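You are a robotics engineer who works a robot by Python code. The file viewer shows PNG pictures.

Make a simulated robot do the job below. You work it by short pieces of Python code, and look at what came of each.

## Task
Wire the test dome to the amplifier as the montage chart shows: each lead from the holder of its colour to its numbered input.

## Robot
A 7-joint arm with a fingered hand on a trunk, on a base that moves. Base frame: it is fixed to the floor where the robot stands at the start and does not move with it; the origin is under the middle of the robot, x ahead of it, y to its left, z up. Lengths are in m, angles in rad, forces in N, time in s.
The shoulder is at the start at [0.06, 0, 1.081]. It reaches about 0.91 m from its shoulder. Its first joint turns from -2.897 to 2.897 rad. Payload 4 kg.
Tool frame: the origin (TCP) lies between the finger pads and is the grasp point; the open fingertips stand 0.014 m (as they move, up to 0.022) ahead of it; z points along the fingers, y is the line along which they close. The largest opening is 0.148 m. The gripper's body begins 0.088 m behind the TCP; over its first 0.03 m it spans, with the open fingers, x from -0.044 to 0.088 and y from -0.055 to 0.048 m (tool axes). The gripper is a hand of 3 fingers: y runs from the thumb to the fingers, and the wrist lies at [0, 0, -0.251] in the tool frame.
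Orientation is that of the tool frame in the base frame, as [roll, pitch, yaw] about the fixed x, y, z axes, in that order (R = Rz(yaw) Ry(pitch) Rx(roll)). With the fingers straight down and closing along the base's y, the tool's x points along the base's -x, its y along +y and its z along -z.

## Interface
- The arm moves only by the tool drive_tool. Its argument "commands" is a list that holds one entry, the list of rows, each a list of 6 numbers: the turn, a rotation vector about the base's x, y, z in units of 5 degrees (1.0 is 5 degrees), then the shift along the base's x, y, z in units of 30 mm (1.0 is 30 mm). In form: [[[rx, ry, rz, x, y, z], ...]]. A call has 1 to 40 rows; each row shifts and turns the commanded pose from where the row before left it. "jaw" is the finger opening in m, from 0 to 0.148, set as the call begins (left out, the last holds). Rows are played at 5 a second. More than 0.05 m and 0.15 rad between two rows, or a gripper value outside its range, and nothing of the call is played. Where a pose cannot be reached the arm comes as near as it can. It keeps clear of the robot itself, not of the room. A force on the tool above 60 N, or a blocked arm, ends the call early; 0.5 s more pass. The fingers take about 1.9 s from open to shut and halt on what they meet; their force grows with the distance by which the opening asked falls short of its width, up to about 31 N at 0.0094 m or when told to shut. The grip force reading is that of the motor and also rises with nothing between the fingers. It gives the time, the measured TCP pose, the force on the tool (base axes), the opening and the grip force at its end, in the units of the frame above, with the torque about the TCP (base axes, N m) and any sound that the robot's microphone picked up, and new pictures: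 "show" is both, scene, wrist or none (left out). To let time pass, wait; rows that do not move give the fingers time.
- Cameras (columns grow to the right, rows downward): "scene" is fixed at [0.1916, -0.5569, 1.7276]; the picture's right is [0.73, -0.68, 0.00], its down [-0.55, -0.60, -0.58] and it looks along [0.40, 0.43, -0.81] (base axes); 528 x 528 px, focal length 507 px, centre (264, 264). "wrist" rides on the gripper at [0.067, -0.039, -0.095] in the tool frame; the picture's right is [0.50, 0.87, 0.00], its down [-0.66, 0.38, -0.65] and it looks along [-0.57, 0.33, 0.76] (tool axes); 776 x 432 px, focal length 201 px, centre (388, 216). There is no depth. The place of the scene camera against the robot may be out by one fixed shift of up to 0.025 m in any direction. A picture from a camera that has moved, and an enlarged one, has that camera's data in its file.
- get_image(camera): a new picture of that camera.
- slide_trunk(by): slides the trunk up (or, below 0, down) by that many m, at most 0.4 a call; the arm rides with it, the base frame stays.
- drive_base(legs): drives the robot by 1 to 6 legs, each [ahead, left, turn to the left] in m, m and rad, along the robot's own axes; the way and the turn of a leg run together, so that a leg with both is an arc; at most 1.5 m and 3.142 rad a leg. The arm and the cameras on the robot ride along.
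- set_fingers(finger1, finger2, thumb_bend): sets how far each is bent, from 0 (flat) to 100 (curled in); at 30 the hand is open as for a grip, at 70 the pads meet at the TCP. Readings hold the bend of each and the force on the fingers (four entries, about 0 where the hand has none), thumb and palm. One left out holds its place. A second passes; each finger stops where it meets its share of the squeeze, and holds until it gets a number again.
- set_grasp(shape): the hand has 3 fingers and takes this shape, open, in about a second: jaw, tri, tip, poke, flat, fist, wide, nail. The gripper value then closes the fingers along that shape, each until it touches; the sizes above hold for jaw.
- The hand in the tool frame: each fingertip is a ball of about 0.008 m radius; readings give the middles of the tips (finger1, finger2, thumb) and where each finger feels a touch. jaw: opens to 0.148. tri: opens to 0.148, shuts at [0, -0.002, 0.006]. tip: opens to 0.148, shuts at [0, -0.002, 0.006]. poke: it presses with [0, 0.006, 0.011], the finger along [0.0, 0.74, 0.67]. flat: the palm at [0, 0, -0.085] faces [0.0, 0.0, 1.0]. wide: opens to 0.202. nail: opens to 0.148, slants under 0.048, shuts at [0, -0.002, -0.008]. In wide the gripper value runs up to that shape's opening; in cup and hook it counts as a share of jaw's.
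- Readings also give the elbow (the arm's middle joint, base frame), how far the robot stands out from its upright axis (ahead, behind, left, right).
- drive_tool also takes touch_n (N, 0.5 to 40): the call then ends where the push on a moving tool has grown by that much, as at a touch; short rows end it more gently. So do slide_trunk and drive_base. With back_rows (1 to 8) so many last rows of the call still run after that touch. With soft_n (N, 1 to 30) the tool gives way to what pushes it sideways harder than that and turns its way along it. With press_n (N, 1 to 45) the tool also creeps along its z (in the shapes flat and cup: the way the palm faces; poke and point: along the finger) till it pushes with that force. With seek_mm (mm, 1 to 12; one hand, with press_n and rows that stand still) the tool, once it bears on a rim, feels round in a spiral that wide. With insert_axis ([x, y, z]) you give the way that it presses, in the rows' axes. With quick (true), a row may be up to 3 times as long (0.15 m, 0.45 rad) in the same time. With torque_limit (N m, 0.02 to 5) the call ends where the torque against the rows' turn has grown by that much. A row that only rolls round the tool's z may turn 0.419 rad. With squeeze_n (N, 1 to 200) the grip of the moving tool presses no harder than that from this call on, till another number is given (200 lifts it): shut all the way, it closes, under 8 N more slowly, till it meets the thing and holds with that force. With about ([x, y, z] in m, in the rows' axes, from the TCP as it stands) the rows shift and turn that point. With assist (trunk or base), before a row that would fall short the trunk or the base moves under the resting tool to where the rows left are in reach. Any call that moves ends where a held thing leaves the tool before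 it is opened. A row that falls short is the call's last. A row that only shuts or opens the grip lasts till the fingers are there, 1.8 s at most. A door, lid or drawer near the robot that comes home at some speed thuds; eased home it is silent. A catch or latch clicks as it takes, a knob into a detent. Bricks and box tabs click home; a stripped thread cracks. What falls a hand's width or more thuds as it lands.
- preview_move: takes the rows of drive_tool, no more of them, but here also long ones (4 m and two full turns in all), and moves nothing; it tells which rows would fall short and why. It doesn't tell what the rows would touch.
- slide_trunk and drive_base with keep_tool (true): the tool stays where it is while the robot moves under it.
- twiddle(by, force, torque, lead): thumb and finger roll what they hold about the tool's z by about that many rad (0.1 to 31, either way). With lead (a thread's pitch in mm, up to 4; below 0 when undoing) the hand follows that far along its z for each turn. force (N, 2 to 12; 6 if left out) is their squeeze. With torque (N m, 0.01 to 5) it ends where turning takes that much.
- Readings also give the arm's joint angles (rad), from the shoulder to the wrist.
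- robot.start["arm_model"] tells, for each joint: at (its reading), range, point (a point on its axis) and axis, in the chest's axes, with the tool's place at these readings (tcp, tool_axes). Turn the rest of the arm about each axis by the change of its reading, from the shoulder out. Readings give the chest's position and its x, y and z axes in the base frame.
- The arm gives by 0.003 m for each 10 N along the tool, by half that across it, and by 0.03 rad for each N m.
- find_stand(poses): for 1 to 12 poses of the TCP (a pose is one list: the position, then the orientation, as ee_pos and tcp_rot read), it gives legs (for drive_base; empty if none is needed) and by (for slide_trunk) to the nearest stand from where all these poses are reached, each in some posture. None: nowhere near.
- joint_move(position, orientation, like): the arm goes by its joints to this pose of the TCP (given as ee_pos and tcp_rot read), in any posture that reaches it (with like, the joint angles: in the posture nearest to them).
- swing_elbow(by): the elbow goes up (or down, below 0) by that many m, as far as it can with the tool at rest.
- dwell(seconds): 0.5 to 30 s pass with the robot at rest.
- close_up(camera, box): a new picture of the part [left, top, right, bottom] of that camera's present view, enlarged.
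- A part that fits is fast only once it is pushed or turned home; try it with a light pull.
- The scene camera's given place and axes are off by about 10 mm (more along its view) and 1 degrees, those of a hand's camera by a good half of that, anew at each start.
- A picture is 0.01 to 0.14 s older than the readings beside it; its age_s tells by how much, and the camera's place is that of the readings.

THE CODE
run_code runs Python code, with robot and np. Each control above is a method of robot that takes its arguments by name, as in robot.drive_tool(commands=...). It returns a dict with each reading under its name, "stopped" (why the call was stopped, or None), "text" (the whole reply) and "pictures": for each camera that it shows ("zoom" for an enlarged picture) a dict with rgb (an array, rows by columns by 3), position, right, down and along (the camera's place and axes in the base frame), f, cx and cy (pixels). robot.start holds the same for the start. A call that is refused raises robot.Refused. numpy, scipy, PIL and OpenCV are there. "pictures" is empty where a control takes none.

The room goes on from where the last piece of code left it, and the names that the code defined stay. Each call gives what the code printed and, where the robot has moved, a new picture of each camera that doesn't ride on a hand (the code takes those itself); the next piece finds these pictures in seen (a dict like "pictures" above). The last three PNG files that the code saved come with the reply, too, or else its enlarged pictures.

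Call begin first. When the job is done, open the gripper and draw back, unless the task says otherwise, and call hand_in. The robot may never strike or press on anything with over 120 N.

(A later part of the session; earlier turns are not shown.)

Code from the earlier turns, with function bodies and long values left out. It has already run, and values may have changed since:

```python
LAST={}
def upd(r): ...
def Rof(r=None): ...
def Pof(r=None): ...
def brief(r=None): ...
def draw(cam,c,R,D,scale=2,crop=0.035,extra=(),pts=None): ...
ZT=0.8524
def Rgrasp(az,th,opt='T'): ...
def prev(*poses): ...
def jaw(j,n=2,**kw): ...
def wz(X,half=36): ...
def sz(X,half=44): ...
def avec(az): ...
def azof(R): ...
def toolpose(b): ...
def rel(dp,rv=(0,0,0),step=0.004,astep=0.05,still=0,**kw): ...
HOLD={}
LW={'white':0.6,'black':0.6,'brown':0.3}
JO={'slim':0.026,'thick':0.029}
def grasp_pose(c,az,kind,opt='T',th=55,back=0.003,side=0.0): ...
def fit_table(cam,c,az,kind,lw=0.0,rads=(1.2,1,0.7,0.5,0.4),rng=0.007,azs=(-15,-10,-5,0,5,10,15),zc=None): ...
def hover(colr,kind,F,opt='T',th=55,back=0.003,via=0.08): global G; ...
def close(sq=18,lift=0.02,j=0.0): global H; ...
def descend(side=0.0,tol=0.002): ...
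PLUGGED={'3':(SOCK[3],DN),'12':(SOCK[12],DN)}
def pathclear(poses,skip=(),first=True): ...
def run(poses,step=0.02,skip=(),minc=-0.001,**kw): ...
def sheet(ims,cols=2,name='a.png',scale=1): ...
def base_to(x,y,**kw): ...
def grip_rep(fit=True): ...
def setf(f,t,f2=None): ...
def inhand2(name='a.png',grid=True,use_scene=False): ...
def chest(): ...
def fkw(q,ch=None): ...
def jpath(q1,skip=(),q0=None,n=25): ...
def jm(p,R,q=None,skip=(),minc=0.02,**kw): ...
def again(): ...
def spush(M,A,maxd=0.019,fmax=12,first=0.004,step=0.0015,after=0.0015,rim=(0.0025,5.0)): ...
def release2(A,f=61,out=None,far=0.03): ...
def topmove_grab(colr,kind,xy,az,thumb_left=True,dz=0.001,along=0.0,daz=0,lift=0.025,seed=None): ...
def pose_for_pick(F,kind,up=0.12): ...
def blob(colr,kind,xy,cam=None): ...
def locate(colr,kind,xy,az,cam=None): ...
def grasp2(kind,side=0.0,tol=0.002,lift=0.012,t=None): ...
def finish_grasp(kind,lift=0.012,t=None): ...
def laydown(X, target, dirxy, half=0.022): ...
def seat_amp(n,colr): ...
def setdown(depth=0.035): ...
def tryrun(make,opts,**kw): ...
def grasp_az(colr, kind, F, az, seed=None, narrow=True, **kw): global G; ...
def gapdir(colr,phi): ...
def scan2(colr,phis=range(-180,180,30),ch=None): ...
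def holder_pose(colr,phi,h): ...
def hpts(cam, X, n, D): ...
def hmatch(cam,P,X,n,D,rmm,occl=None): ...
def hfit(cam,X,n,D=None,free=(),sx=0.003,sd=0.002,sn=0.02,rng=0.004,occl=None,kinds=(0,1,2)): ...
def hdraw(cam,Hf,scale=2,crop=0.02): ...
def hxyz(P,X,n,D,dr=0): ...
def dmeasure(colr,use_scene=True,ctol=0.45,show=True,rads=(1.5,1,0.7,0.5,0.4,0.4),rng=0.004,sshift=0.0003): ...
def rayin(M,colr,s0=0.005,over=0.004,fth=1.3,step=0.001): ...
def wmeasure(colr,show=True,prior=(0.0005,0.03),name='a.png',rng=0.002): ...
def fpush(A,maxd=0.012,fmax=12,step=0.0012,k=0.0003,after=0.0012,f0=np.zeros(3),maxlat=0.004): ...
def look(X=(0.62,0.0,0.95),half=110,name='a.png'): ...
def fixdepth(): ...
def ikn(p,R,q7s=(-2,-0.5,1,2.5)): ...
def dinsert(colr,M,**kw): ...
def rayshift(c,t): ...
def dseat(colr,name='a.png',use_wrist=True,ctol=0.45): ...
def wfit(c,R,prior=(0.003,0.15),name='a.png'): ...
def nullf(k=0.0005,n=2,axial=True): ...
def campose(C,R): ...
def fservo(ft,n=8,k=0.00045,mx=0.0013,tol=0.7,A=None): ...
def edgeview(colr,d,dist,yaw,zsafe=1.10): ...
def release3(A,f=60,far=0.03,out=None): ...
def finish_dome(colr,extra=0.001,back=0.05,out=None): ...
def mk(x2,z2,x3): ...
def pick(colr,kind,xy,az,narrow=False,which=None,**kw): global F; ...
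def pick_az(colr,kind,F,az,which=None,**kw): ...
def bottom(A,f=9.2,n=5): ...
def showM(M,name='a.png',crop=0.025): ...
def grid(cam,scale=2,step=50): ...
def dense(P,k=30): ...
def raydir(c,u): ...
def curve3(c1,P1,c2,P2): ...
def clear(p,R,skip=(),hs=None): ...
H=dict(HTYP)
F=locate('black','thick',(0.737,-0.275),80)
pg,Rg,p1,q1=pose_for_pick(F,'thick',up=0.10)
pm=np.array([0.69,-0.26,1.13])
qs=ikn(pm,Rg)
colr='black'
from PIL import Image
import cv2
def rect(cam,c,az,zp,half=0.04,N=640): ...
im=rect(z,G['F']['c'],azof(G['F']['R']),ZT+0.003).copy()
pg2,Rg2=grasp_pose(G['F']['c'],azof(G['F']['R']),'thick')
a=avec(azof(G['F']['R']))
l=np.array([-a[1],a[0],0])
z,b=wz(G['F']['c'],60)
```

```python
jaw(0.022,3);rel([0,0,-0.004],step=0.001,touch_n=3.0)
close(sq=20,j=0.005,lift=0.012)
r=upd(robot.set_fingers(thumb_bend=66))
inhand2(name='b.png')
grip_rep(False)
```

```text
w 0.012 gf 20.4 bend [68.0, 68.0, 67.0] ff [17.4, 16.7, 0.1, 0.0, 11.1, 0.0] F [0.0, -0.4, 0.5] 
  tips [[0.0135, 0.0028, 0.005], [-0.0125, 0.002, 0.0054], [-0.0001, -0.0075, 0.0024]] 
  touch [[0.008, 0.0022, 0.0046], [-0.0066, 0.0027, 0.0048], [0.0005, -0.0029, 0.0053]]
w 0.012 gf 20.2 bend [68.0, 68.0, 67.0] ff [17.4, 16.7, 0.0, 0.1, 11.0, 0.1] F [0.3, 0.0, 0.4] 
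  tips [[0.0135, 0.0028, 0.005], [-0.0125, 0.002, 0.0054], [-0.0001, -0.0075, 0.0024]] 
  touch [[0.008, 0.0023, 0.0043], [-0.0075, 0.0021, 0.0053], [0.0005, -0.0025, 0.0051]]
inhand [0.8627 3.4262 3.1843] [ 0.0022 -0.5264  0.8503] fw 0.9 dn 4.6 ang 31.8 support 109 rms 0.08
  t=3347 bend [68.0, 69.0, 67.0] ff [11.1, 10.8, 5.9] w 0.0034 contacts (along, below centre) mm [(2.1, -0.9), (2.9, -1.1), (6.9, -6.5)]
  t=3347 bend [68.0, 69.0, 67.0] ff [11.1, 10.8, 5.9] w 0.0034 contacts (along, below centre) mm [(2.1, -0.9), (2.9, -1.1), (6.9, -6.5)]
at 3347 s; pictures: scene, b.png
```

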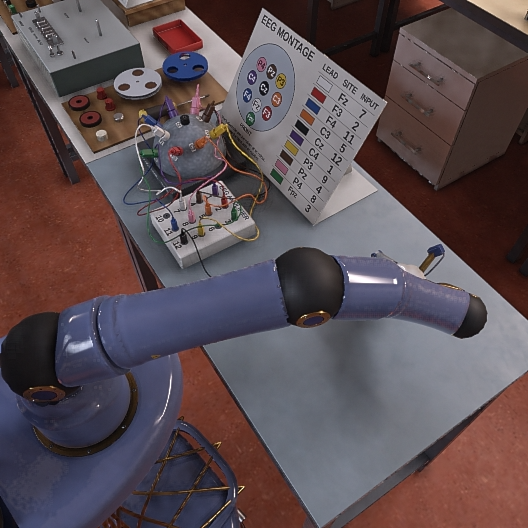

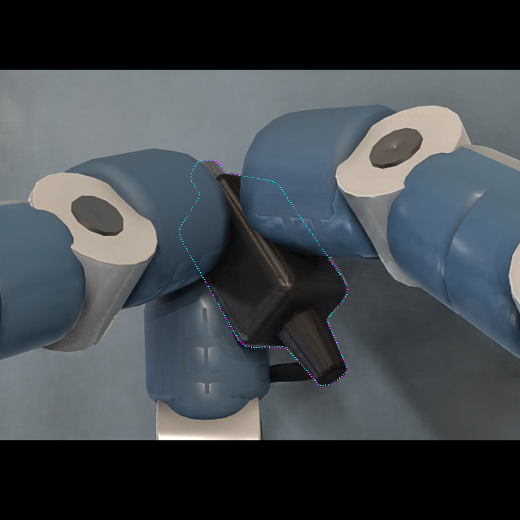

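```python
r=upd(robot.set_fingers(thumb_bend=65));grip_rep(False)
inhand2(name='b.png')
print(H['c'],fixdepth())
```

```text
t=3348 bend [69.0, 70.0, 63.0] ff [11.0, 11.1, 0.4] w 0.0064 contacts (along, below centre) mm [(2.6, -2.9), (2.8, -3.7), None]
inhand [0.4811 0.5778 2.2273] [ 0.0011 -0.6168  0.7872] fw 1.4 dn 1.8 ang 38.1 support 124 rms 0.08
  t=3348 bend [69.0, 70.0, 63.0] ff [11.0, 11.1, 0.4] w 0.0064 contacts (along, below centre) mm [(1.9, 0.3), (2.2, -0.6), None]
depth fix 2.0 (xm -0.6) -> [-0.6     1.221   3.8075]
[0.0005 0.0006 0.0022] [-0.0006  0.0012  0.0038]
at 3348 s; pictures: scene, b.png
```

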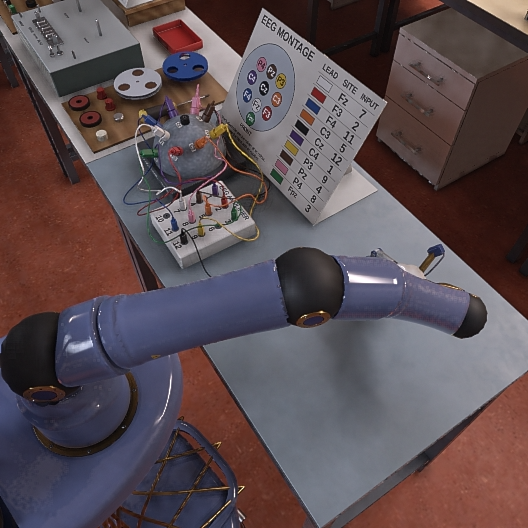

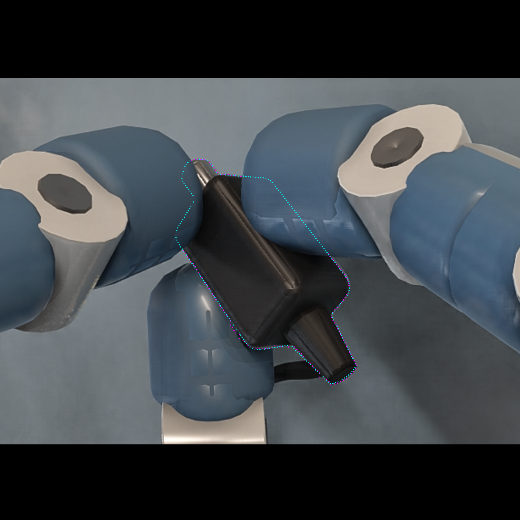

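```python
H['c']=(H['c']+fixdepth())/2
p=Pof();R=Rof();print(p)
ax=R@H['R'][:,0];print('axis',ax,'centre',p+R@H['c'])
R2=Rgrasp(35,54);p2=p+[0.0,-0.015,0.003]
print(np.round(ikn(p2,R2),2))
run([(p2,R2)],step=0.004,minc=-1)
brief();grip_rep(False)
z,b=wz(Pof(),120);sheet([z,sz(Pof(),50)],2,'a.png')
```

```text
depth fix 2.0 (xm -0.6) -> [-0.6     1.221   3.8075]
[ 0.7386 -0.277   0.8825]
axis [0.2532 0.9658 0.0564] centre [ 0.739  -0.2751  0.88  ]
[[ 0.71  0.92  0.2   1.76  1.49  0.71  0.6 ]
 [ 1.28  1.28  1.02  1.76 -0.06  0.22  1.7 ]]
every row is in reach
path [('table', 10, 0), ('chart', 169, 0), ('amp', 251, 0), ('p_3', 278, 0)]
t=3350 pos [0.7376, -0.2923, 0.8846] rot [-2.202, -0.005, -0.956] F [0.1, -0.9, 0.1] M [-0.03, -0.02, -0.01] q [0.763, 0.927, 0.258, 1.766, 1.457, 0.67, 0.599] stopped: None
  t=3350 bend [69.0, 70.0, 63.0] ff [11.1, 11.1, 0.1] w 0.0064 contacts (along, below centre) mm [(1.7, -1.0), (1.8, 0.3), None]
at 3350 s; pictures: scene, a.png
```

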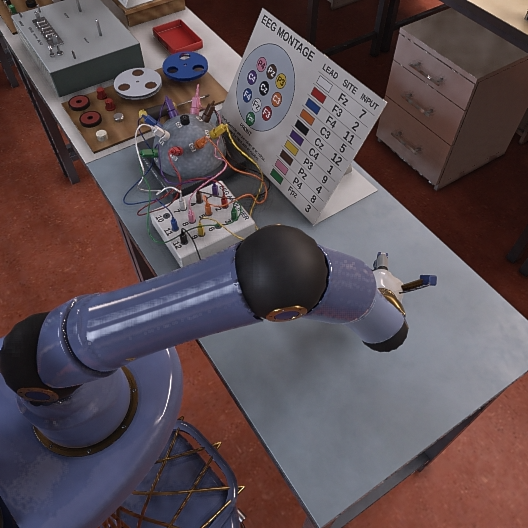

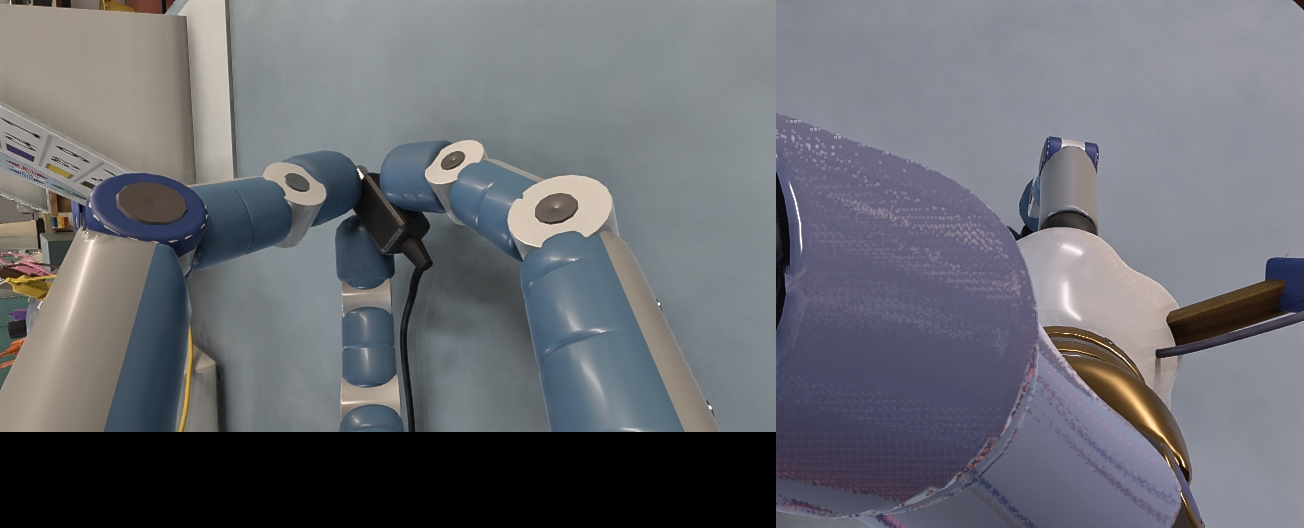

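```python
r=rel([0,0,-0.035],step=0.0015,touch_n=2.0);print('down',r['ee_pos'],bool(r['stopped']));rel([0,0,0.0015])
cexp=Pof()+Rof()@H['c'];azexp=azof(Rof()@H['R']);print(cexp,azexp)
setf(61,60);rel([0,0,0.012],step=0.004)
jaw(JO['thick'],3)
rel(-Rof()[:,2]*0.02,step=0.006)
z,b=wz(cexp,45);pt,Rt=toolpose(b);cexp[2]=ZT+0.007
F2=fit_table(z,cexp,azexp,'thick',lw=LW.get(colr,0),rng=0.005,azs=(-12,-8,-4,0,4,8,12));print(F2['c'],azof(F2['R']),F2['n'],F2['rms'])
z2,b2=wz(cexp,90)
sheet([draw(z,F2['c'],F2['R'],F2['D'],crop=0.05),Image.fromarray(rect(z2,F2['c'],azof(F2['R']),ZT+0.003))],2,'a.png')
```

```text
down [0.7382, -0.2932, 0.8603] True
[ 0.7378 -0.2926  0.8593] 35.345805569444295
[ 0.7363 -0.2954  0.8595] 24.33653052968483 135 0.0812820576567933
at 3360 s; pictures: scene, a.png
```

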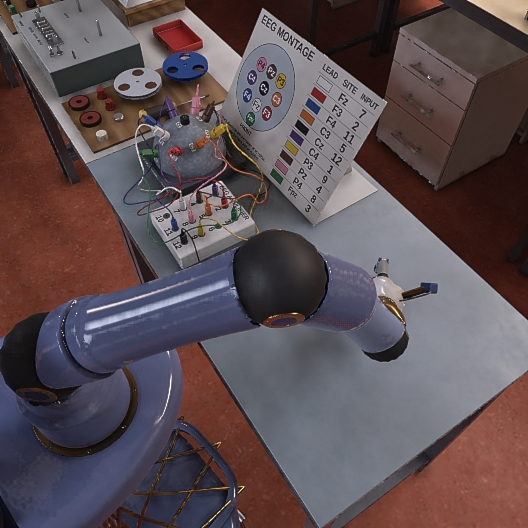

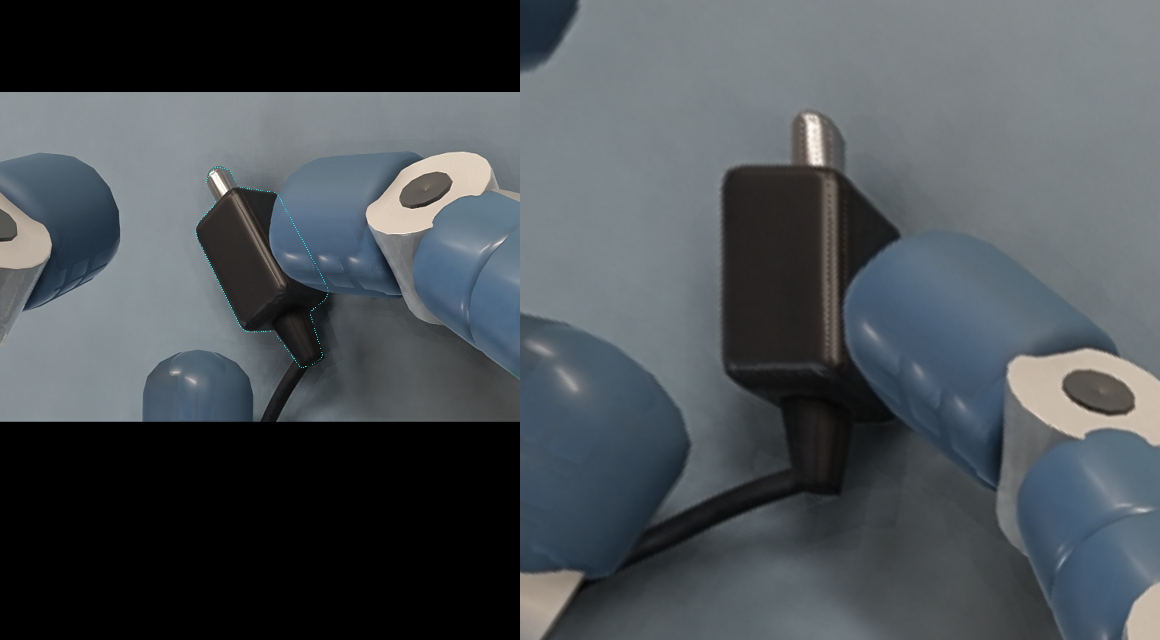

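```python
G=dict(colr=colr,kind='thick',opt='T',th=55,back=0.003,F=F2,pt=pt,Rt=Rt)
grasp2('thick');brief();grip_rep(False);fixdepth()
```

```text
touch dz -1.8 xy [-2.0093 -0.1617] [1.4, 0.8, 0.0, 0.0, 0.0, 0.0] [-0.4, 0.9, 3.0] [[0.0221, 0.0172, 0.0106], [-0.0217, 0.0179, 0.0104], None]
w 0.0108 gf 19.1 bend [68.0, 67.0, 68.0] ff [16.5, 16.6, 0.0, 0.0, 10.8, 0.0] F [0.0, 0.2, -1.2] 
  tips [[0.0119, 0.0034, 0.0053], [-0.0124, 0.0036, 0.0052], [0.0, -0.007, 0.0033]] 
  touch [[0.0072, 0.0032, 0.0053], [-0.0077, 0.0043, 0.005], [0.0, -0.003, 0.0068]]
w 0.0108 gf 19.3 bend [68.0, 67.0, 68.0] ff [16.6, 16.8, 0.1, 0.1, 10.9, 0.1] F [-0.2, 0.3, -0.2] 
  tips [[0.0119, 0.0034, 0.0053], [-0.0124, 0.0036, 0.0052], [0.0, -0.007, 0.0033]] 
  touch [[0.0066, 0.0025, 0.0048], [-0.0084, 0.004, 0.0052], [-0.0002, -0.0024, 0.0063]]
inhand [-0.3587 -0.84    8.2199] [-0.028  -0.5439  0.8387] fw 7.4 dn 3.8 ang 33.0 support 78 rms 0.08
  t=3370 bend [69.0, 68.0, 67.0] ff [11.3, 11.3, 4.4] w 0.0018 contacts (along, below centre) mm [(-3.7, 0.0), (-4.6, 0.3), (2.1, -5.1)]
t=3370 pos [0.7332, -0.2954, 0.8799] rot [-2.181, -0.001, -1.145] F [0.5, -0.2, -0.5] M [0.0, 0.01, 0.05] q [0.801, 0.906, 0.319, 1.908, 1.854, 0.588, 0.314] stopped: None
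  t=3370 bend [69.0, 68.0, 67.0] ff [11.3, 11.3, 4.4] w 0.0018 contacts (along, below centre) mm [(-3.7, 0.0), (-4.6, 0.3), (2.1, -5.1)]
depth fix 1.0 (xm -0.9) -> [-0.9    -0.5333  9.0494]
at 3370 s; pictures: scene, b.png
```

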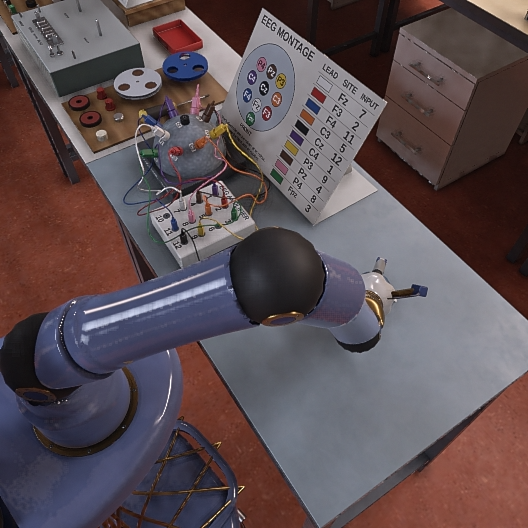

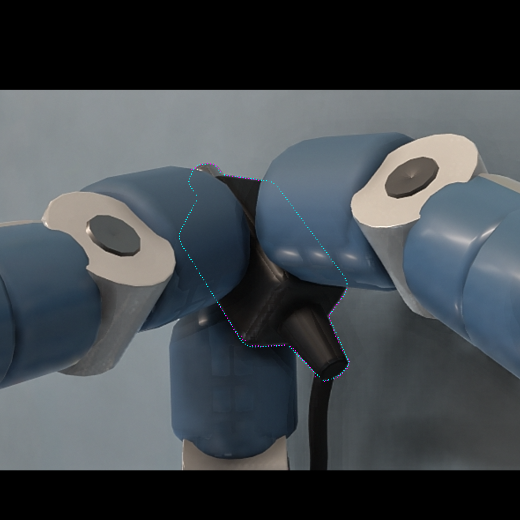

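```python
r=upd(robot.set_fingers(thumb_bend=65));grip_rep(False)
inhand2(name='b.png');H['c']=(H['c']+fixdepth())/2
scan2('black',(-45,-30,-15,0,15,30,45))
for ph in (-30,0,30):
    p_,R_=holder_pose('black',ph,0.045)
    for by in (-0.166,0.0,0.12):
        dp=np.array([0.127,by,0])-np.array([*LAST['robot x, y, heading'][:2],0])
        print(ph,by,np.round(ikn(p_-dp,R_),2).tolist())
```

```text
t=3371 bend [69.0, 68.0, 60.0] ff [10.7, 10.8, 0.0] w 0.0098 contacts (along, below centre) mm [(-3.4, -0.7), (-3.6, -0.4), None]
inhand [-0.5834 -2.4091  8.0319] [-0.026  -0.6104  0.7916] fw 7.8 dn 3.0 ang 37.7 support 111 rms 0.08
  t=3371 bend [69.0, 68.0, 60.0] ff [10.7, 10.8, 0.0] w 0.0098 contacts (along, below centre) mm [(-4.1, 0.4), (-4.4, 0.7), None]
depth fix 1.8 (xm -1.6) -> [-1.55   -1.8857  9.5056]
-45 gap az -135 tilt 38 wrist [0.8  0.36 1.2 ] yaw -44 [('dome', 23), ('p_pink', 32), ('p_white', 40)]
-30 gap az -120 tilt 38 wrist [0.76 0.39 1.2 ] yaw -29 [('dome', 23), ('p_purple', 29), ('p_white', 39)]
-15 gap az -105 tilt 38 wrist [0.72 0.4  1.2 ] yaw -14 [('dome', 23), ('p_purple', 24), ('p_brown', 37)]
0 gap az -90 tilt 38 wrist [0.68 0.4  1.2 ] yaw 1 [('dome', 23), ('p_purple', 25), ('p_brown', 35)]
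15 gap az -75 tilt 38 wrist [0.64 0.4  1.2 ] yaw 16 [('dome', 23), ('p_purple', 33), ('p_brown', 35)]
30 gap az -60 tilt 38 wrist [0.61 0.38 1.2 ] yaw 31 [('dome', 23), ('p_brown', 36), ('p_blue', 37)]
45 gap az -45 tilt 38 wrist [0.57 0.35 1.2 ] yaw 46 [('dome', 23), ('p_white', 31), ('p_blue', 39)]
-30 -0.166 []
-30 0.0 []
-30 0.12 [[-0.51, 1.06, -0.3, 0.66, -0.2, 1.93, 2.37]]
0 -0.166 []
0 0.0 [[-0.72, 1.09, -0.19, 0.58, -0.39, 1.84, 2.13]]
0 0.12 [[-0.55, 0.76, -0.09, 1.19, -0.53, 1.51, 2.17], [-0.63, 0.77, -0.22, 1.19, -0.45, 1.49, 2.12], [-0.75, 0.8, -0.44, 1.19, -0.31, 1.45, 2.04]]
30 -0.166 []
30 0.0 [[-0.78, 0.74, -0.1, 1.24, -0.6, 1.32, 1.94], [-0.92, 0.76, -0.34, 1.24, -0.44, 1.27, 1.85]]
30 0.12 [[-0.66, 0.53, -0.16, 1.61, -0.66, 1.08, 1.9], [-0.78, 0.54, -0.33, 1.61, -0.57, 1.05, 1.84]]
at 3371 s; pictures: scene, b.png
```

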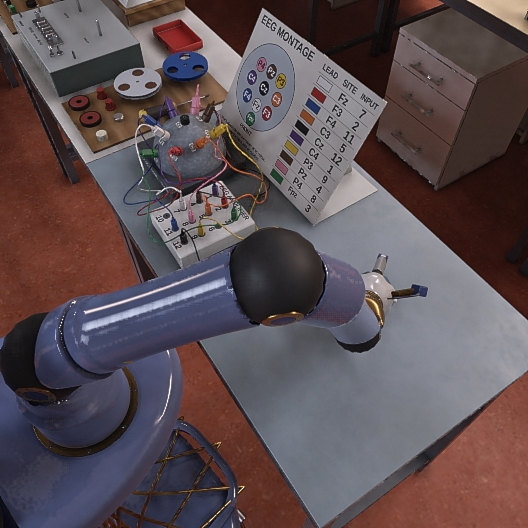

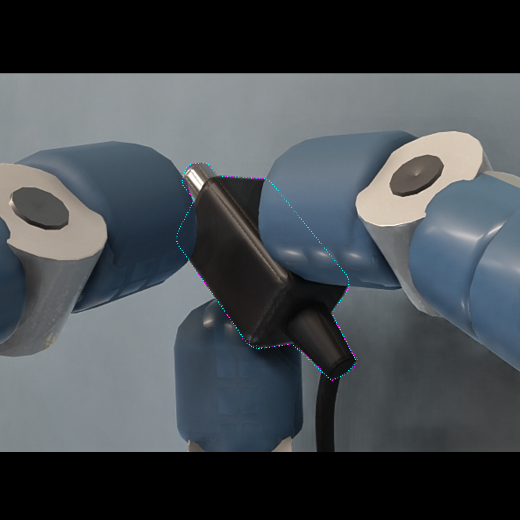

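```python
r=upd(robot.dwell(seconds=1.0));grip_rep(False);print(r['fingertips'])
r=upd(robot.set_fingers(thumb_bend=65));grip_rep(False);print(r['fingertips'])
```

```text
t=3372 bend [69.0, 68.0, 59.0] ff [10.7, 10.8, 0.0] w 0.0097 contacts (along, below centre) mm [(-4.7, -0.9), (-4.9, -0.6), None]
[[0.0112, -0.0004, 0.0059], [-0.0143, 0.0011, 0.0037], [0.0005, -0.0215, 0.0026]]
  t=3373 bend [69.0, 68.0, 65.0] ff [10.7, 10.8, 0.2] w 0.0056 contacts (along, below centre) mm [(-4.1, -0.7), (-4.7, -0.2), (6.1, -6.9)]
[[0.0112, -0.0004, 0.0059], [-0.0143, 0.0011, 0.0037], [-0.0001, -0.0172, 0.0058]]
at 3373 s; pictures: scene
```

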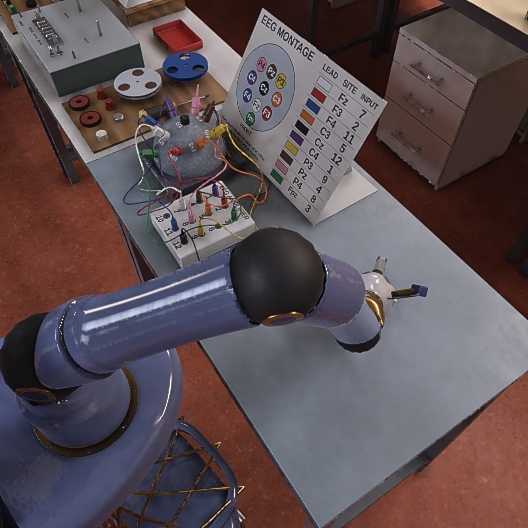

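```python
print(F2['D'],robot.start['arm_model'].keys() if isinstance(robot.start['arm_model'],dict) else '')
print([k for k in LAST.keys()])
S12=PLUGGED['12'][0]+[0,0,0.035] if '12' in PLUGGED else PLUGGED[12][0]+[0,0,0.035]
print(S12)
wa=(np.array([0.72,-0.28,0.94]),Rgrasp(35,50));wb=(np.array([0.67,-0.25,1.06]),Rgrasp(45,35))
for w in (wa,wb): print(np.linalg.norm(w[0]-S12),np.round(ikn(*w),2).tolist())
run([wa,wb],step=0.015,touch_n=4);brief();grip_rep(False)
sheet([sz(np.array([0.56,-0.03,0.92]),90)],1,'a.png')
```

```text
{'w': 0.0142, 'L': 0.0255, 'rc': 0.0025, 'pl': 0.009, 'pr': 0.0027, 'rl': 0.0097, 'r0': 0.004, 'r1': 0.0023} dict_keys(['at', 'range', 'point', 'axis', 'slides', 'tcp', 'tool_axes'])
['stopped', 'text', 'time_s', 'ee_pos', 'tcp_rot', 'wrist_force', 'mean force', 'moment', 'grip_width', 'grasp_force', 'shape', 'bend', 'finger forces', 'fingertips', 'touch', 'joint angles', 'elbow', 'trunk travel left (down, up)', 'robot x, y, heading', 'stands out', 'chest position', 'chest axes', 'pictures']
[0.5052 0.0286 0.9315]
0.3761153181251249 [[0.67, 0.72, 0.16, 1.88, 1.4, 0.69, 0.77], [1.17, 0.92, 0.83, 1.88, 0.7, 0.31, 1.22]]
0.34828432429231054 [[0.51, 0.36, 0.07, 1.84, 0.75, 0.86, 1.43]]
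every row is in reach
path [('table', 13, 0), ('chart', 176, 0), ('amp', 237, 1), ('p_3', 256, 1)]
t=3382 pos [0.6711, -0.2493, 1.0622] rot [-2.526, 0.002, -0.783] F [0.1, -0.6, -0.2] M [-0.02, 0.0, 0.0] q [0.497, 0.365, 0.051, 1.836, 0.759, 0.871, 1.431] stopped: None
  t=3382 bend [69.0, 68.0, 65.0] ff [10.7, 10.7, 0.2] w 0.0055 contacts (along, below centre) mm [(-4.7, -1.0), (-4.9, 0.3), None]
at 3382 s; pictures: scene, a.png
```

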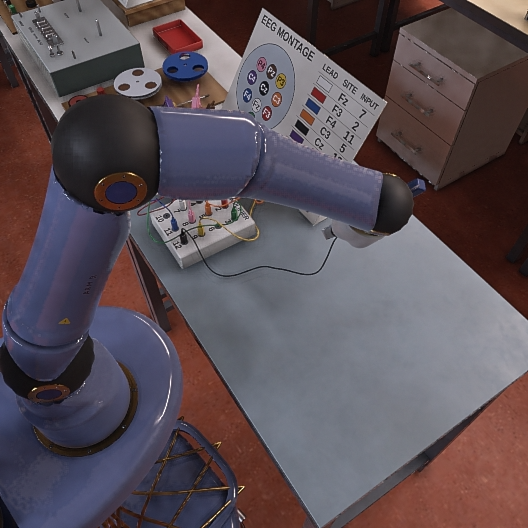

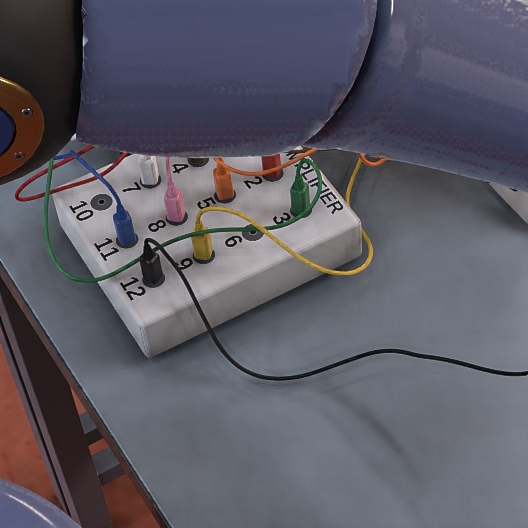

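```python
print(LAST['trunk travel left (down, up)'],LAST['stands out'])
r=upd(robot.slide_trunk(by=0.11,touch_n=4));brief();print(np.linalg.norm(Pof()-S12));grip_rep(False)
```

```text
[-0.561, 0.029] [0.606, 0.33, 0.309, 0.306]
t=3384 pos [0.6706, -0.25, 1.0897] rot [-2.526, 0.004, -0.783] F [-0.5, -0.3, 0.0] M [0.0, 0.05, 0.01] q [0.506, 0.365, 0.059, 1.829, 0.754, 0.874, 1.438] stopped: None
0.36057593229526824
  t=3384 bend [69.0, 68.0, 65.0] ff [10.7, 10.7, 0.2] w 0.0055 contacts (along, below centre) mm [(-5.0, -0.5), (-5.0, 0.1), None]
at 3384 s; pictures: scene
```

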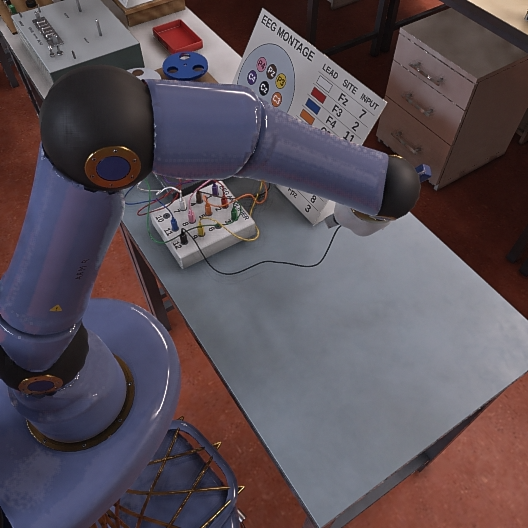

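```python
Rw=Rgrasp(40,35)
run([(np.array([0.645,-0.19,1.19]),Rw)],step=0.015,touch_n=4)
base_to(0.125,-0.07);print(np.linalg.norm(Pof()-S12))
run([(np.array([0.65,-0.06,1.25]),Rw)],step=0.015,touch_n=4);brief();print(np.linalg.norm(Pof()-S12))
grip_rep(False)
sheet([sz(np.array([0.56,0.0,0.98]),110)],1,'a.png')
```

```text
every row is in reach
path [('table', 228, 0), ('chart', 231, 0), ('p_3', 275, 0), ('amp', 277, 0)]
base [0.1216, -0.0646, 0.015] None [0.6535, -0.0918, 1.1885]
0.32023331623187595
every row is in reach
path [('chart', 244, 0), ('p_3', 250, 0), ('p_2', 266, 0), ('p_9', 270, 0)]
t=3395 pos [0.6493, -0.0612, 1.2511] rot [-2.531, -0.002, -0.874] F [-0.2, -0.5, 0.7] M [0.0, -0.01, 0.0] q [0.333, 0.019, 0.086, 1.763, 0.56, 1.037, 1.998] stopped: None
0.36191686128091977
  t=3395 bend [69.0, 68.0, 65.0] ff [10.8, 10.8, 0.2] w 0.0055 contacts (along, below centre) mm [(-4.9, -0.6), (-4.5, 0.6), None]
at 3395 s; pictures: scene, a.png
```

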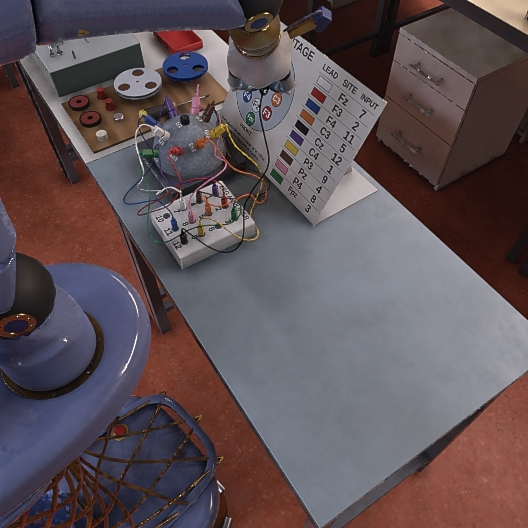

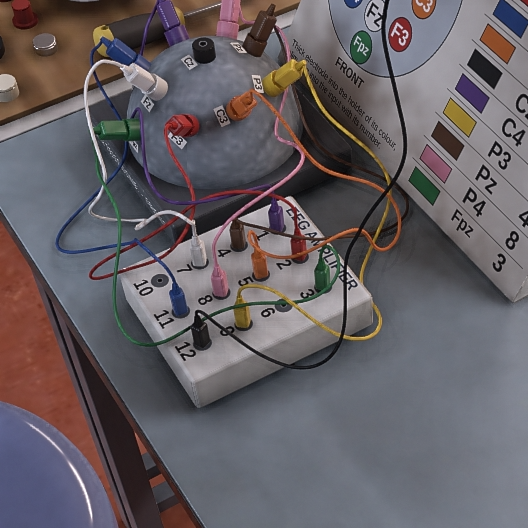

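```python
base_to(0.135,0.125);print(np.linalg.norm(Pof()-S12));brief()
PHI=-10;X,n=HOLD[colr];A=-n
p1,Ri=holder_pose(colr,PHI,0.045)
w1=(np.array([0.66,0.17,1.19]),Rgrasp(55,10));w2=(np.array([0.675,0.22,1.13]),Rgrasp(70,-20));w3=(p1+[0,0,0.04],Ri)
for w in (w1,w2,w3,(p1,Ri)): print(round(np.linalg.norm(w[0]-S12),3),np.round(ikn(*w),2).tolist())
print(prev(w1,w2,w3,(p1,Ri)));pathclear([w1,w2,w3,(p1,Ri)],(colr,))
sheet([sz(np.array([0.58,0.08,0.98]),110)],1,'a.png')
```

```text
base [0.1342, 0.1291, 0.013] None [0.6633, 0.1326, 1.2506]
0.3710110312402413
t=3397 pos [0.6633, 0.1326, 1.2506] rot [-2.531, 0.0, -0.878] F [-0.3, -0.6, -0.6] M [-0.02, 0.06, -0.02] q [0.333, 0.019, 0.086, 1.765, 0.562, 1.037, 1.998] stopped: None
0.333 [[-0.0, 0.24, 0.01, 1.54, 0.15, 1.25, 2.16]]
0.324 [[-0.34, 0.58, -0.04, 1.25, -0.25, 1.53, 2.27]]
0.335 [[-0.52, 0.79, -0.08, 1.09, -0.48, 1.65, 2.26], [-0.62, 0.81, -0.27, 1.09, -0.36, 1.62, 2.19]]
0.317 [[-0.52, 0.83, -0.08, 1.15, -0.47, 1.57, 2.3], [-0.69, 0.86, -0.39, 1.15, -0.27, 1.52, 2.18]]
every row is in reach
fingertips at the last pose, as now bent (base frame): [[0.703, 0.246, 1.057], [0.677, 0.249, 1.057], [0.694, 0.26, 1.045]]
path [('p_purple', 71, 3), ('p_brown', 75, 3), ('dome', 77, 3), ('p_white', 78, 3)]
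at 3398 s; pictures: scene, a.png
```

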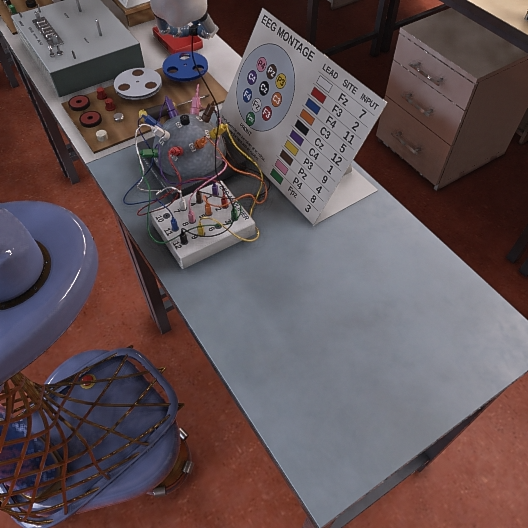

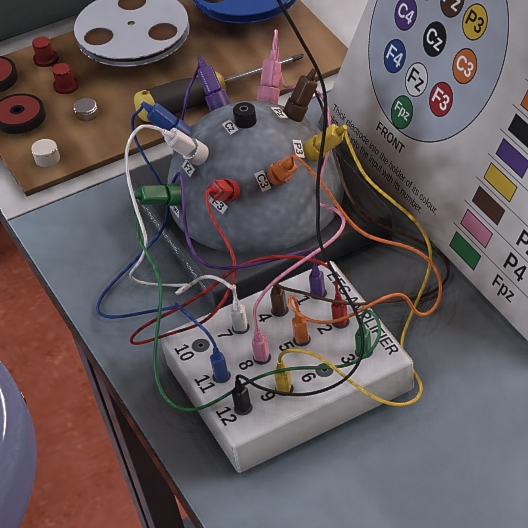

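```python
run([w1,w2,w3,(p1,Ri)],step=0.012,skip=(colr,),touch_n=4);brief();grip_rep(False)
inhand2(name='b.png')
z,b=wz(X+n*0.02,110)
sheet([z,sz(X+n*0.03,40),sz(np.array([0.60,0.12,0.96]),100)],3,'a.png')
```

```text
every row is in reach
path [('p_purple', 71, 3), ('p_brown', 75, 3), ('dome', 77, 3), ('p_white', 78, 3)]
t=3409 pos [0.6911, 0.2503, 1.0604] rot [2.48, -0.021, -0.152] F [-0.2, -0.4, 0.1] M [0.01, 0.01, 0.01] q [-0.405, 0.833, 0.14, 1.152, -0.613, 1.614, 2.381] stopped: None
  t=3409 bend [69.0, 68.0, 65.0] ff [10.7, 10.7, 0.3] w 0.0055 contacts (along, below centre) mm [(-4.1, -0.9), (-5.2, 0.5), None]
inhand [-0.3248 -2.4813  7.9353] [-0.0401 -0.5795  0.814 ] fw 7.9 dn 2.6 ang 35.5 support 87 rms 0.08
  t=3409 bend [69.0, 68.0, 65.0] ff [10.7, 10.7, 0.3] w 0.0055 contacts (along, below centre) mm [(-3.7, -0.1), (-4.6, 1.5), None]
at 3409 s; pictures: scene, b.png, a.png
```

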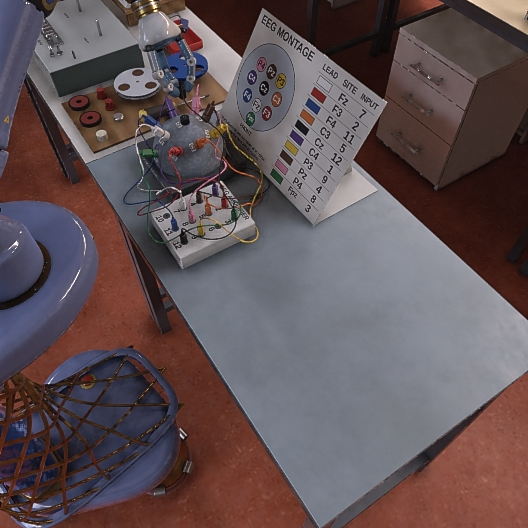

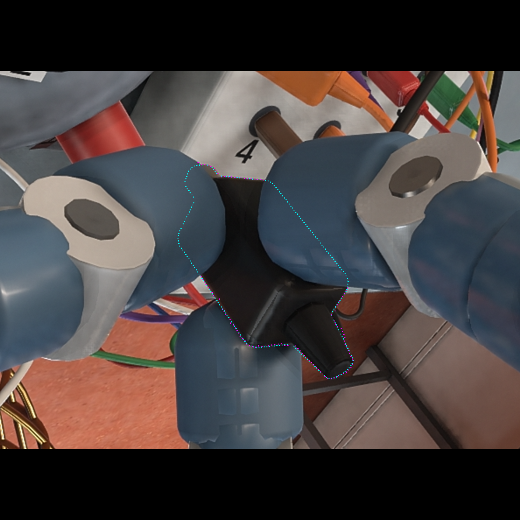

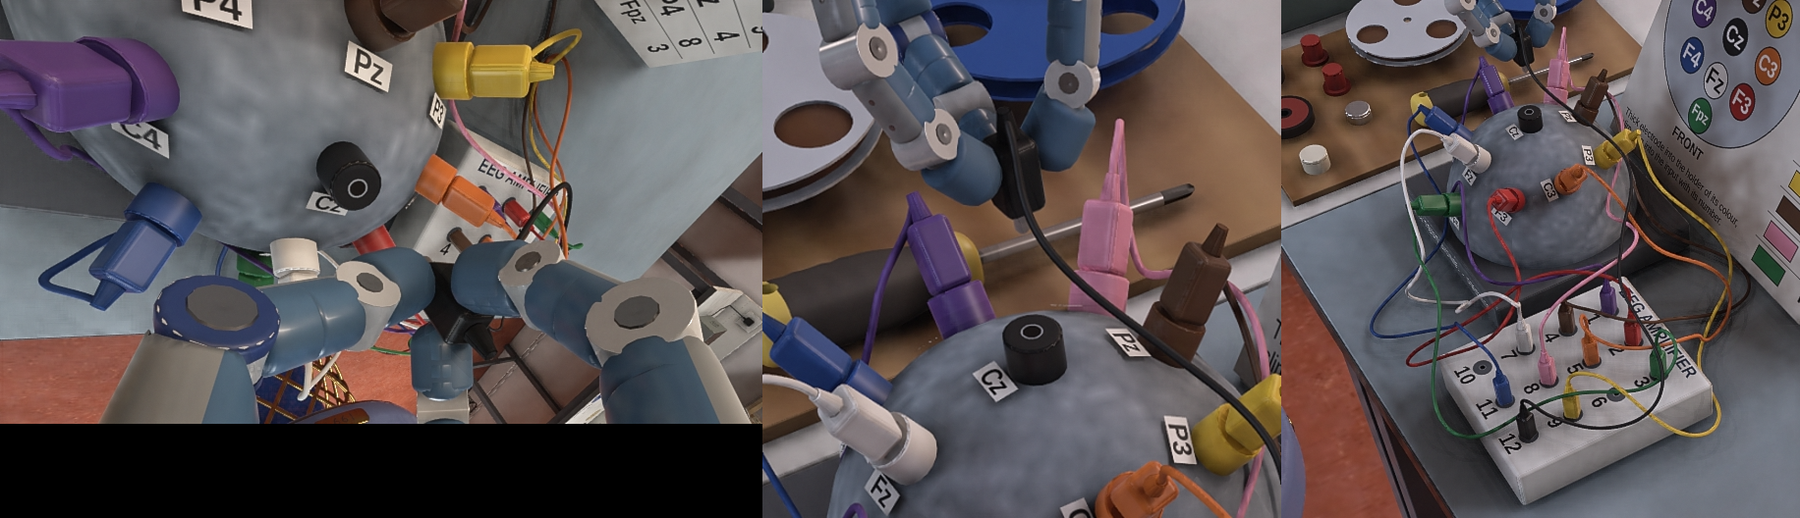

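```python
H['c']=(H['c']+fixdepth())/2
p2,Ri=holder_pose(colr,PHI,0.014); run([(p2,Ri)],step=0.006,skip=(colr,),touch_n=4)
M=dmeasure(colr,rads=(2.5,1.5,1,0.7,0.5,0.4),rng=0.005)
grip_rep(False)
```

```text
depth fix 2.3 (xm -1.6) -> [-1.55   -1.8167  9.8085]
every row is in reach
path [('dome', 46, 0), ('p_purple', 46, 0), ('p_brown', 51, 0), ('p_white', 55, 0)]
holder shift [-0.7  0.8 -0. ] sup 65 
 h 12.1 lat [ 1.1687 -3.0031  0.0014] tilt 0.6 inhand [-1.1671 -1.8622  9.446 ] [-0.0353 -0.5711  0.8201] n [106, 137] rms 0.11
  t=3411 bend [69.0, 68.0, 65.0] ff [10.7, 10.7, 0.2] w 0.0055 contacts (along, below centre) mm [(-4.9, -1.1), (-5.1, 0.0), None]
at 3411 s; pictures: scene, a.png
```

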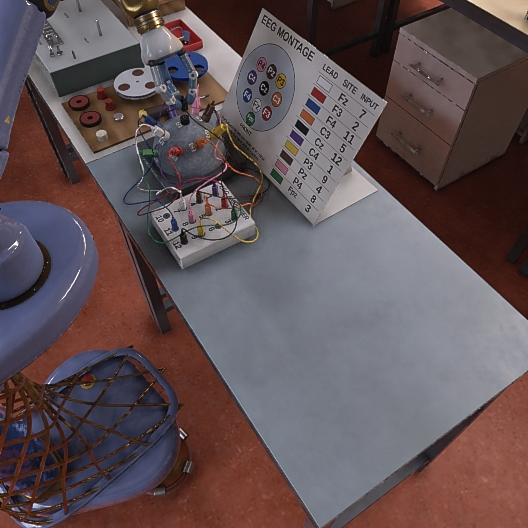

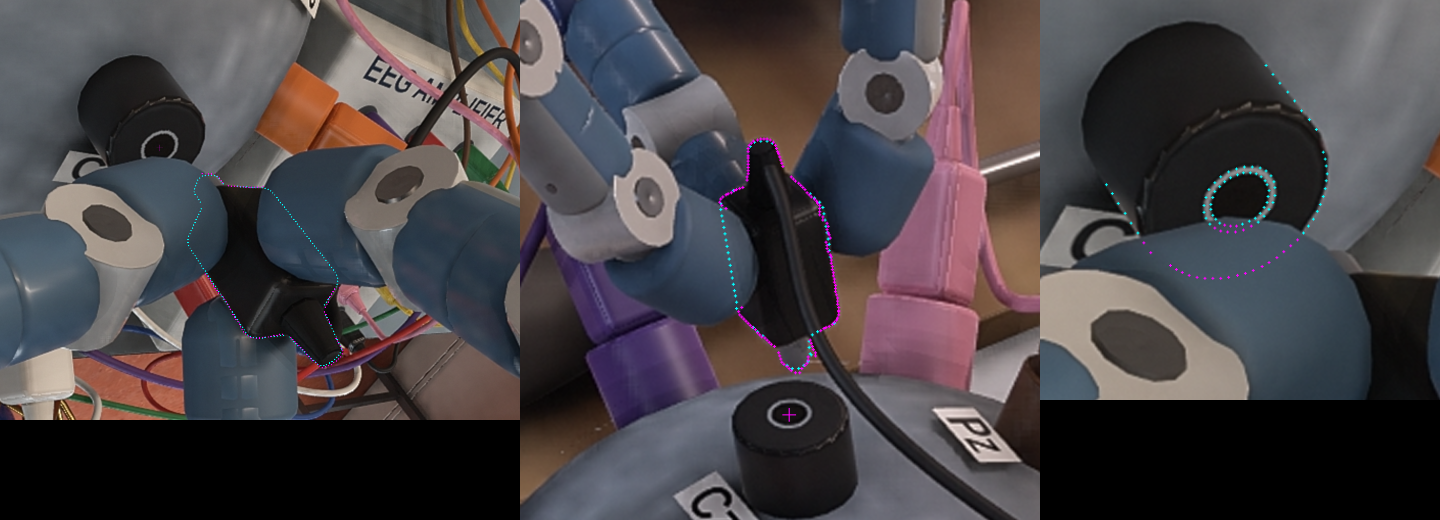

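```python
H.update(c=M['c'],R=M['R'])
r=upd(robot.set_fingers(thumb_bend=62));r=upd(robot.dwell(seconds=0.6));grip_rep(False);print(r['fingertips'])
M=dmeasure(colr,rads=(1.5,1,0.7,0.5,0.4),rng=0.003)
```

```text
t=3412 bend [69.0, 68.0, 62.0] ff [10.7, 10.7, 0.0] w 0.0108 contacts (along, below centre) mm [(-5.1, -1.1), (-6.1, -0.6), None]
[[0.0112, -0.0004, 0.0059], [-0.0143, 0.0011, 0.0037], [0.0003, -0.0226, 0.006]]
holder shift [-0.6  0.8 -0.1] sup 52 
 h 12.3 lat [ 0.9975 -2.8305  0.0017] tilt 0.4 inhand [-1.2468 -1.9354  9.4706] [-0.0348 -0.5797  0.8141] n [142, 135] rms 0.11
at 3412 s; pictures: scene, a.png
```

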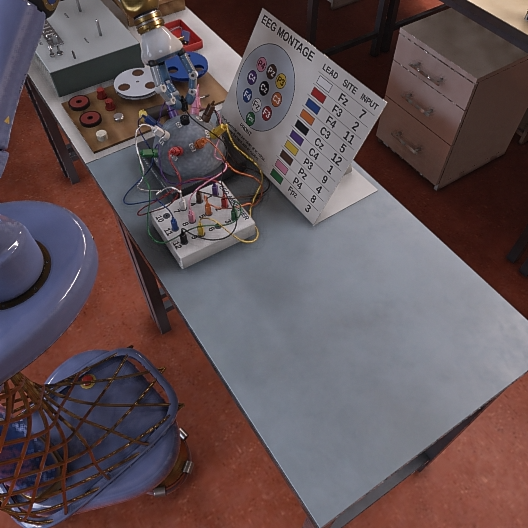

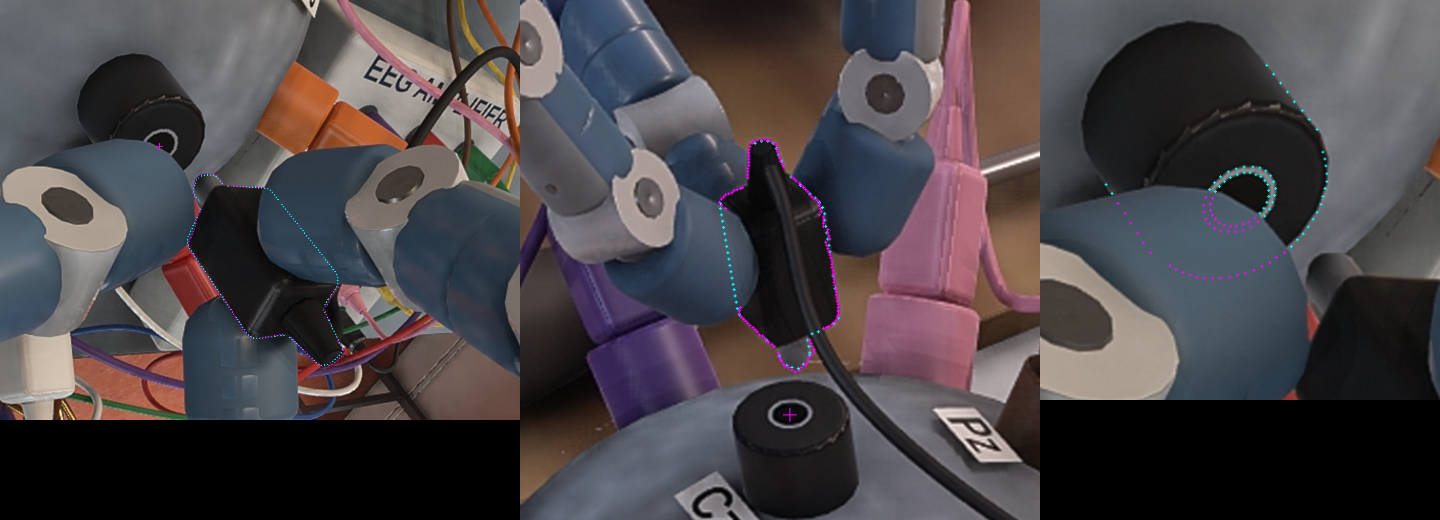

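```python
ok=dinsert(colr,M)
```

```text
holder shift [-0.8  0.7 -0. ] sup 56 
 h 4.0 lat [-0.0258  0.1316 -0.0002] tilt 0.4 inhand [-1.3207 -1.8515  9.6394] [-0.0383 -0.574   0.8179] n [141, 134] rms 0.11
d 0.6 fa 2.1 fl [ 0.8  0.3 -0. ] [11.6, 10.9, 0.0] [] 
d 1.1 fa 3.1 fl [ 0.7  0.1 -0. ] [11.6, 11.1, 0.0] [] 
d 4.1 fa 4.6 fl [ 1.1  0.2 -0. ] [12.2, 11.3, 0.1] [] 
d 5.1 fa 6.3 fl [ 0.3  0.2 -0. ] [12.3, 12.3, 0.0] [] 
d 4.7 fa 7.5 fl [ 0.1  0.6 -0. ] [12.5, 12.5, 0.0] [] 
d 7.4 fa 5.7 fl [-0.2  0.2  0. ] [12.4, 12.4, 0.0] [] 
d 9.1 fa 5.8 fl [-0.1  0.1  0. ] [12.3, 12.6, 0.0] ['heard: snap'] 
after d 9.4 fa 7.8 []
True
  t=3424 bend [69.0, 68.0, 62.0] ff [12.5, 12.5, 0.1] w 0.0115 contacts (along, below centre) mm [(-5.3, -1.2), (-5.9, 0.3), None]
at 3424 s; pictures: scene, a.png, b.png
```

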